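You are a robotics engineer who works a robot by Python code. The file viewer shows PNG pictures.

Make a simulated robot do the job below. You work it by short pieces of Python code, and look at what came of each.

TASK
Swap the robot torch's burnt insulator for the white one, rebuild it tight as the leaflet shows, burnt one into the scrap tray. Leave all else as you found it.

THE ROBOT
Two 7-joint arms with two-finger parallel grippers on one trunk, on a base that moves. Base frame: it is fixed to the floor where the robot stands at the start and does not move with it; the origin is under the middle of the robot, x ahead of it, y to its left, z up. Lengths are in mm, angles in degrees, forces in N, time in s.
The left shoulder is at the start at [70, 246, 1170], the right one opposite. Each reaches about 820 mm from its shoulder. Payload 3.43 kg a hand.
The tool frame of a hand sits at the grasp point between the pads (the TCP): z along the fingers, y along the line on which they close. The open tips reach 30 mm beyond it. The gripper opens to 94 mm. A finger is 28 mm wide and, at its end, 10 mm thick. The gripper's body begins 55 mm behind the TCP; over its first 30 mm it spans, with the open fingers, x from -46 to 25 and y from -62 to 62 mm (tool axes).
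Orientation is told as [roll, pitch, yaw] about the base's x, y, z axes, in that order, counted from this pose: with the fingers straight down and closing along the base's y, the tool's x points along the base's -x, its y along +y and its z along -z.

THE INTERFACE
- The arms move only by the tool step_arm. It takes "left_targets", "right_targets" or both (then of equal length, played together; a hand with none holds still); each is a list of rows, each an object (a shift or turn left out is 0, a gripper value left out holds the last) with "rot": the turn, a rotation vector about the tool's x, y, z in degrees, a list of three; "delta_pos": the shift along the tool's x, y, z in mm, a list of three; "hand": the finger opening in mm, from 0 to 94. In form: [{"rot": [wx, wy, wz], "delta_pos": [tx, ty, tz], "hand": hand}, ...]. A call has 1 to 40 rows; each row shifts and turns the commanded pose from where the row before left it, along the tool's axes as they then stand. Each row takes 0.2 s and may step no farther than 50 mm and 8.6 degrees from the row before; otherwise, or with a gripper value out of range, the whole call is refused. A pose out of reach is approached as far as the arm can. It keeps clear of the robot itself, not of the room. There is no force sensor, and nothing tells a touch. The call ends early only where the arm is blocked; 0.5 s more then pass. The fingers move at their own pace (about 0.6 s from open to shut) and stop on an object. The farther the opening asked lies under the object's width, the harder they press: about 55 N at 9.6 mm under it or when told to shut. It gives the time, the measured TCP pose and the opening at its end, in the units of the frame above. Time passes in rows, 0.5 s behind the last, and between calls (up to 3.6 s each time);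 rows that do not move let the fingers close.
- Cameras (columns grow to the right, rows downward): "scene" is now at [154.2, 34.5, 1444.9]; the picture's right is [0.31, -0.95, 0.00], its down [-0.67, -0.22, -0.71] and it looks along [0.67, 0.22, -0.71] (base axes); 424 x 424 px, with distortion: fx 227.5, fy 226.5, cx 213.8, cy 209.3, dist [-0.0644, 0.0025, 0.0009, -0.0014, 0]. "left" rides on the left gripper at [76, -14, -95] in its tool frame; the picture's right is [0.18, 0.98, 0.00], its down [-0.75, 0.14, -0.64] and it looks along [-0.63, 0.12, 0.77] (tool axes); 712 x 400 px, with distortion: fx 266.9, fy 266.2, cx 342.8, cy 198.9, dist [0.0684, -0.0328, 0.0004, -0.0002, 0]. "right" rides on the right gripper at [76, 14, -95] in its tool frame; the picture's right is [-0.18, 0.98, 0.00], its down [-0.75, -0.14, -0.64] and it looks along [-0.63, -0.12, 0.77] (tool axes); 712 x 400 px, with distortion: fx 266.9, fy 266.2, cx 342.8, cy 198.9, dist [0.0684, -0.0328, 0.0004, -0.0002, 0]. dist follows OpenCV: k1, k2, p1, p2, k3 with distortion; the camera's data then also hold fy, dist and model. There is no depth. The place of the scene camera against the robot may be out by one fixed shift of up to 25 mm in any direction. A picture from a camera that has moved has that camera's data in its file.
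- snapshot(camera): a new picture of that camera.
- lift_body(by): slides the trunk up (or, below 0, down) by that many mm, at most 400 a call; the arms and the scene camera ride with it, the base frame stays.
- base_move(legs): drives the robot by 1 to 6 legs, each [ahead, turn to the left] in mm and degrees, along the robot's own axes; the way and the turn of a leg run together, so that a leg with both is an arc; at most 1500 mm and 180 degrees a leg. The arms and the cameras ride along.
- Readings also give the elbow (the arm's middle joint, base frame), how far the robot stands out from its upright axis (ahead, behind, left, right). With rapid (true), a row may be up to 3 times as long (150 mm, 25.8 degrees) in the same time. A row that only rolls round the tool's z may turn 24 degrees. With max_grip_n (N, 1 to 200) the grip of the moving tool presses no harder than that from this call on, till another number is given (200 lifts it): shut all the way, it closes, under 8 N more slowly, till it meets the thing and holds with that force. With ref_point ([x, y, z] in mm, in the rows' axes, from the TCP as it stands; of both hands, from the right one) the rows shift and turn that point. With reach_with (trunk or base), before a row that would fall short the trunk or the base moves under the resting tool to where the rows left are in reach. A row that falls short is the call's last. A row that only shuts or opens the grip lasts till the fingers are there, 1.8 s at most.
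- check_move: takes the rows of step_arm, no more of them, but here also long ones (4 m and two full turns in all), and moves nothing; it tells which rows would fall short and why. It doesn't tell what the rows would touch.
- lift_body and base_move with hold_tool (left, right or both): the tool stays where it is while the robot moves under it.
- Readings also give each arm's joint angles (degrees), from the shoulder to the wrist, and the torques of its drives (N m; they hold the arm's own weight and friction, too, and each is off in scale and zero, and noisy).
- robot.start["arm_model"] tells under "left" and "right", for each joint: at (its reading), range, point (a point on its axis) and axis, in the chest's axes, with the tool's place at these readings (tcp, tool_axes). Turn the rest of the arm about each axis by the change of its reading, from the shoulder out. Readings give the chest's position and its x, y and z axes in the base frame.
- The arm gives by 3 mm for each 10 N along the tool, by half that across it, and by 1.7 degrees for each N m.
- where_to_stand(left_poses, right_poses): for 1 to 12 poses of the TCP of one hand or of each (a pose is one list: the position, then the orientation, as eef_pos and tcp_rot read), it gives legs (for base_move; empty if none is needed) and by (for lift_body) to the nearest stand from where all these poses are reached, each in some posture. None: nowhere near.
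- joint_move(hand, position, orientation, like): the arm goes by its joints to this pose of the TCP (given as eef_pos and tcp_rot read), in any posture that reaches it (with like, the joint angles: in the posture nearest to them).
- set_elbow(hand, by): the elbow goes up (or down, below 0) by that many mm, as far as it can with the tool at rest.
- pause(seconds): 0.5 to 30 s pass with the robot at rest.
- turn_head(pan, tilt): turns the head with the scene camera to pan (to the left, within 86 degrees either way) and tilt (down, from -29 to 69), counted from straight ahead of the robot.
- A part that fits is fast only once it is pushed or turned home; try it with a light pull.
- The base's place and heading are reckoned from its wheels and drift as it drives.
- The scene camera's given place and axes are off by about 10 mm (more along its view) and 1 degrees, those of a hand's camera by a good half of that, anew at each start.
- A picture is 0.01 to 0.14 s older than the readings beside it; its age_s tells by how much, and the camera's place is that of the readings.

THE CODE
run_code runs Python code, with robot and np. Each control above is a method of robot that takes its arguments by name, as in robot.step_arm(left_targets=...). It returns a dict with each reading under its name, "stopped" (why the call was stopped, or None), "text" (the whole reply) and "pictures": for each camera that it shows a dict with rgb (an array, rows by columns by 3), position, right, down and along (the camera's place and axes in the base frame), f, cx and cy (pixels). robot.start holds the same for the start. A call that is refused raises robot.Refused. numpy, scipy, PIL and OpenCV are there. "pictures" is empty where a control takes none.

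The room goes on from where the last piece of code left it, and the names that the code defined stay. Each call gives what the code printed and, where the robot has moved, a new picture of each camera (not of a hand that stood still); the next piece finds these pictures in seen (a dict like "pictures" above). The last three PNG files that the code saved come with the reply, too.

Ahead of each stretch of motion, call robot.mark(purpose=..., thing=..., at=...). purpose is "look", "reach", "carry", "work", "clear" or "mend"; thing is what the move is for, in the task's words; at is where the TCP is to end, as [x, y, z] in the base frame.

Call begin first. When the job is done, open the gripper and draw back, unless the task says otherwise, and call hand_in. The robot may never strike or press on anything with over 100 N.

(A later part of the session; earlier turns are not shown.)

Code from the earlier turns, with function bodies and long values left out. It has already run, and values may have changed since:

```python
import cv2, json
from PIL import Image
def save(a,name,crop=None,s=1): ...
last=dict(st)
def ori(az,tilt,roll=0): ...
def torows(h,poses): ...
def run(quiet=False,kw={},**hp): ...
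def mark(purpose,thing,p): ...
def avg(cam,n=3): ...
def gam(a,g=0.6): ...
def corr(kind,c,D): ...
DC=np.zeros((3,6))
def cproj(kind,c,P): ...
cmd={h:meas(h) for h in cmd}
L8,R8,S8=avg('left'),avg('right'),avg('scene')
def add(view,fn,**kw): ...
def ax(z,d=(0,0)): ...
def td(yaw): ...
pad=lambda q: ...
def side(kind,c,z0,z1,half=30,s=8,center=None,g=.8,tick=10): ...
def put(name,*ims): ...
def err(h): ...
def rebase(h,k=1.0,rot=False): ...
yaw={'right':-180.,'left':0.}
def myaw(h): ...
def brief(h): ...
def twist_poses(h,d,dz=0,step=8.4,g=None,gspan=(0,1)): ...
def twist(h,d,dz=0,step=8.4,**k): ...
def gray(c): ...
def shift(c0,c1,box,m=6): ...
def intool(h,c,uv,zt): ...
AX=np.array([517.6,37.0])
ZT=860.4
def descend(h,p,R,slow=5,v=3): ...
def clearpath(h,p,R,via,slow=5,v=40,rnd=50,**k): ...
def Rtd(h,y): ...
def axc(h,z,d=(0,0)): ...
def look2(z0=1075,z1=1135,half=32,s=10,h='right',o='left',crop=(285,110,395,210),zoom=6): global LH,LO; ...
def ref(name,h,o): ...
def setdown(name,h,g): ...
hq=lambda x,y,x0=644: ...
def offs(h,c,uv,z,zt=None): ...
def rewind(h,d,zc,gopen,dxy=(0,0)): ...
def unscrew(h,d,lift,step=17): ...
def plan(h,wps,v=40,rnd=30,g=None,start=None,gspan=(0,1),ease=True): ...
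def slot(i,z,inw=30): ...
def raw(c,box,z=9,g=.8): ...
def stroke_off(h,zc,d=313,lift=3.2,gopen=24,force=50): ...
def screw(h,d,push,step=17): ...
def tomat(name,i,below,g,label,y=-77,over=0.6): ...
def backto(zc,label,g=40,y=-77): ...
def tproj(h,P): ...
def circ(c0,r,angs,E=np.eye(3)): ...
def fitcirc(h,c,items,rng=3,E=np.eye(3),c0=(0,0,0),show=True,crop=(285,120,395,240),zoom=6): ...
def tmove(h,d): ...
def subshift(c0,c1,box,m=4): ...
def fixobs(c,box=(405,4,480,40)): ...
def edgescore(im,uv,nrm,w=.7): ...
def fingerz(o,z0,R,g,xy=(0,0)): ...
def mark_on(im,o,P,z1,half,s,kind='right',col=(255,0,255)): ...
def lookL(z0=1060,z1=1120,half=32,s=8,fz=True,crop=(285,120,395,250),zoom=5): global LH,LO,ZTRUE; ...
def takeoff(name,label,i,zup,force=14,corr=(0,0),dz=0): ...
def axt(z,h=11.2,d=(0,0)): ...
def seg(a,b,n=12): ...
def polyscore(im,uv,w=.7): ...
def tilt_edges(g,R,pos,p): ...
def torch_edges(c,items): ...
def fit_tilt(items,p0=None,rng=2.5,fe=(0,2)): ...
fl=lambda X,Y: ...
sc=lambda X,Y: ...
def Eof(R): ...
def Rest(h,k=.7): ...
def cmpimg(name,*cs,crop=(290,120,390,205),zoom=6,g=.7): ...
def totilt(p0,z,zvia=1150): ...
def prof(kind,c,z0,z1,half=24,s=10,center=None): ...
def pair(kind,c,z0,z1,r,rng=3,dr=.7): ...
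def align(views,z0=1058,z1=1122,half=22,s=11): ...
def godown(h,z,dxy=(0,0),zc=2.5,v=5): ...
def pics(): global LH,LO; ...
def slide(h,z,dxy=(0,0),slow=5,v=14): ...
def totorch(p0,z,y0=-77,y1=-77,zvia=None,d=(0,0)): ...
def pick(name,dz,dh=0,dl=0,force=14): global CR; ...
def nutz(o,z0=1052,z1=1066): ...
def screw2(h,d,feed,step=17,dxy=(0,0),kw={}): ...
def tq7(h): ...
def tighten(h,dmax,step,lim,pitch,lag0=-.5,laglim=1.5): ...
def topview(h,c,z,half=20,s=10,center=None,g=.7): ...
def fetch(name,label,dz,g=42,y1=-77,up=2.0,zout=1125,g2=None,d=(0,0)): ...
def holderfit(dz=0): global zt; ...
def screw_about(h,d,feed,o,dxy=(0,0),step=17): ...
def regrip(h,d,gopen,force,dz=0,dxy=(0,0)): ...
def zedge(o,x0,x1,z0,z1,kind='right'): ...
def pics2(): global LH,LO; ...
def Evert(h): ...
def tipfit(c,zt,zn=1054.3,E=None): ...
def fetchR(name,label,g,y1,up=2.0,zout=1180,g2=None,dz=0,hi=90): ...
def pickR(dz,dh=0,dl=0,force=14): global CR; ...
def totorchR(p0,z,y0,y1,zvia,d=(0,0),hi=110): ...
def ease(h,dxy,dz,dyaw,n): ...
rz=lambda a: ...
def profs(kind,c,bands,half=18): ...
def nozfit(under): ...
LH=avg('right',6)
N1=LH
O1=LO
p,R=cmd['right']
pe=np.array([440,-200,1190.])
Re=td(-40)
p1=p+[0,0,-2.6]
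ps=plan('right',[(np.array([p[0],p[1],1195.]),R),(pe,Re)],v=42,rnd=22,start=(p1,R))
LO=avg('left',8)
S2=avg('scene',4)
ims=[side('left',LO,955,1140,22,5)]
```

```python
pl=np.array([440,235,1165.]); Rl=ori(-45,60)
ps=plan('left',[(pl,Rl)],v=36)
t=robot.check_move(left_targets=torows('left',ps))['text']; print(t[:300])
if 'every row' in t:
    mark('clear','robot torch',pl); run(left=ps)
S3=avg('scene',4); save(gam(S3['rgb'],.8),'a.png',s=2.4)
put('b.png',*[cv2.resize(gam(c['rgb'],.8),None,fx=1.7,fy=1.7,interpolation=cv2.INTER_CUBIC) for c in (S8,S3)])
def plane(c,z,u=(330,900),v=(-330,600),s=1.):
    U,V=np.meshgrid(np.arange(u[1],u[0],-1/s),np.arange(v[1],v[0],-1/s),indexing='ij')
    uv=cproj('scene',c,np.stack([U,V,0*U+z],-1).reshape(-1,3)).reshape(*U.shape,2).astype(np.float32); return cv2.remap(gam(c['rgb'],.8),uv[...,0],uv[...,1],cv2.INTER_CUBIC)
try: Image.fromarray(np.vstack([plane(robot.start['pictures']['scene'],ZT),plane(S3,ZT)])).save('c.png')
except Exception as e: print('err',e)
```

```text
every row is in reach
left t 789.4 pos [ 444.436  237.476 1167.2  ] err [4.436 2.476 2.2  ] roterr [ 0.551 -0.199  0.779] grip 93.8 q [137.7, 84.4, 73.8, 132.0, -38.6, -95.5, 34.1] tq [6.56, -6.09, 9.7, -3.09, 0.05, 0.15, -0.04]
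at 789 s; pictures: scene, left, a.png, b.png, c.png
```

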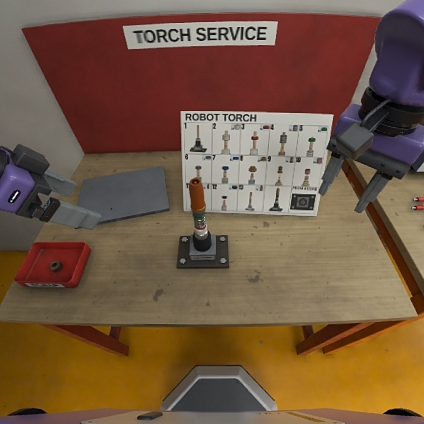

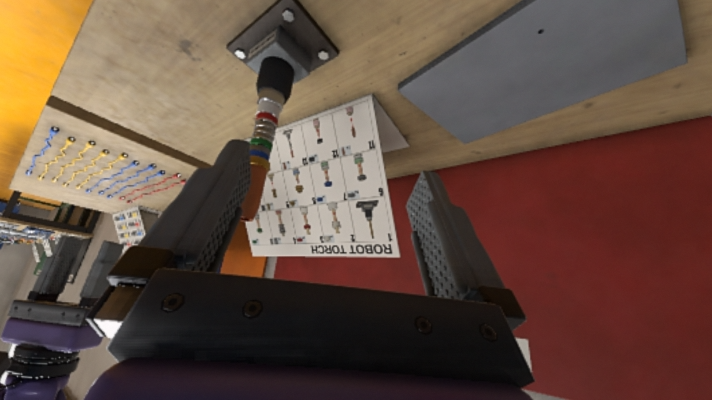

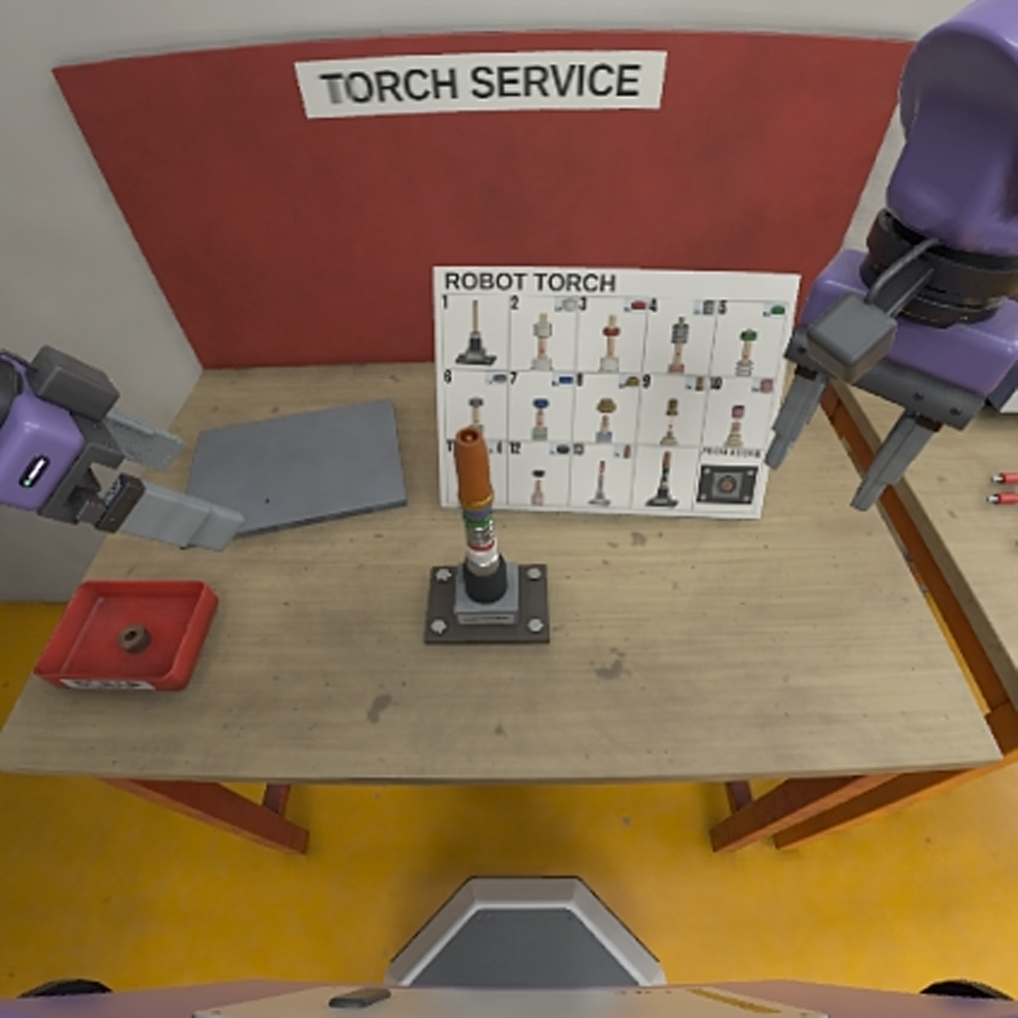

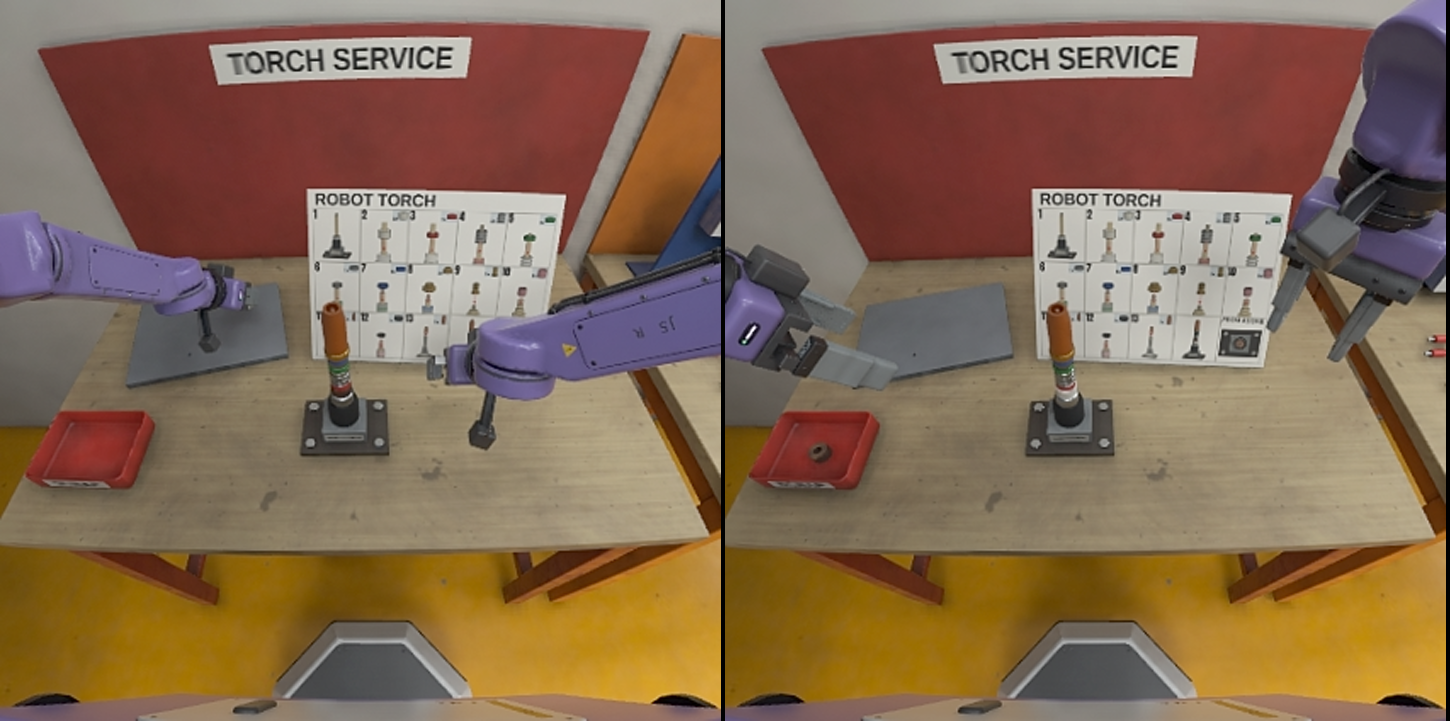

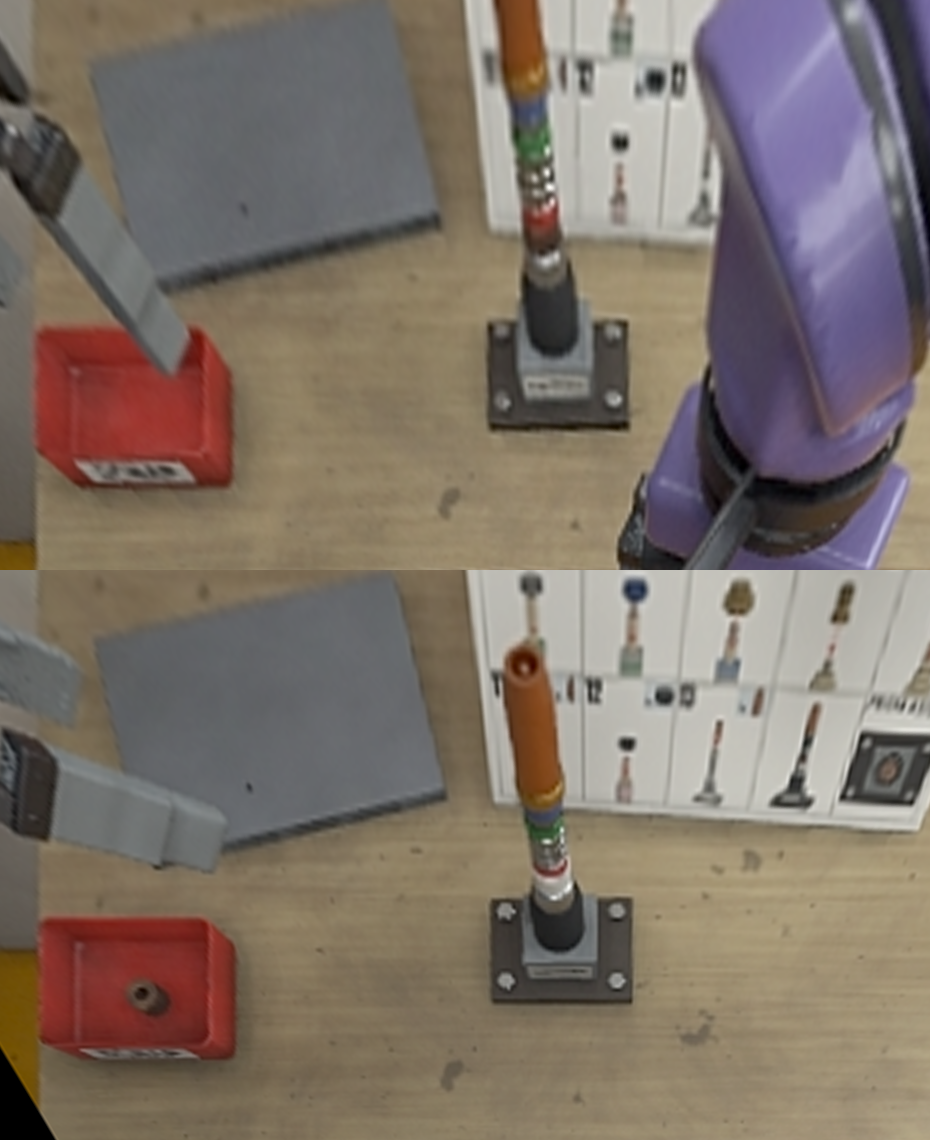

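Request:
hand_in()

```text
Handed in.
```

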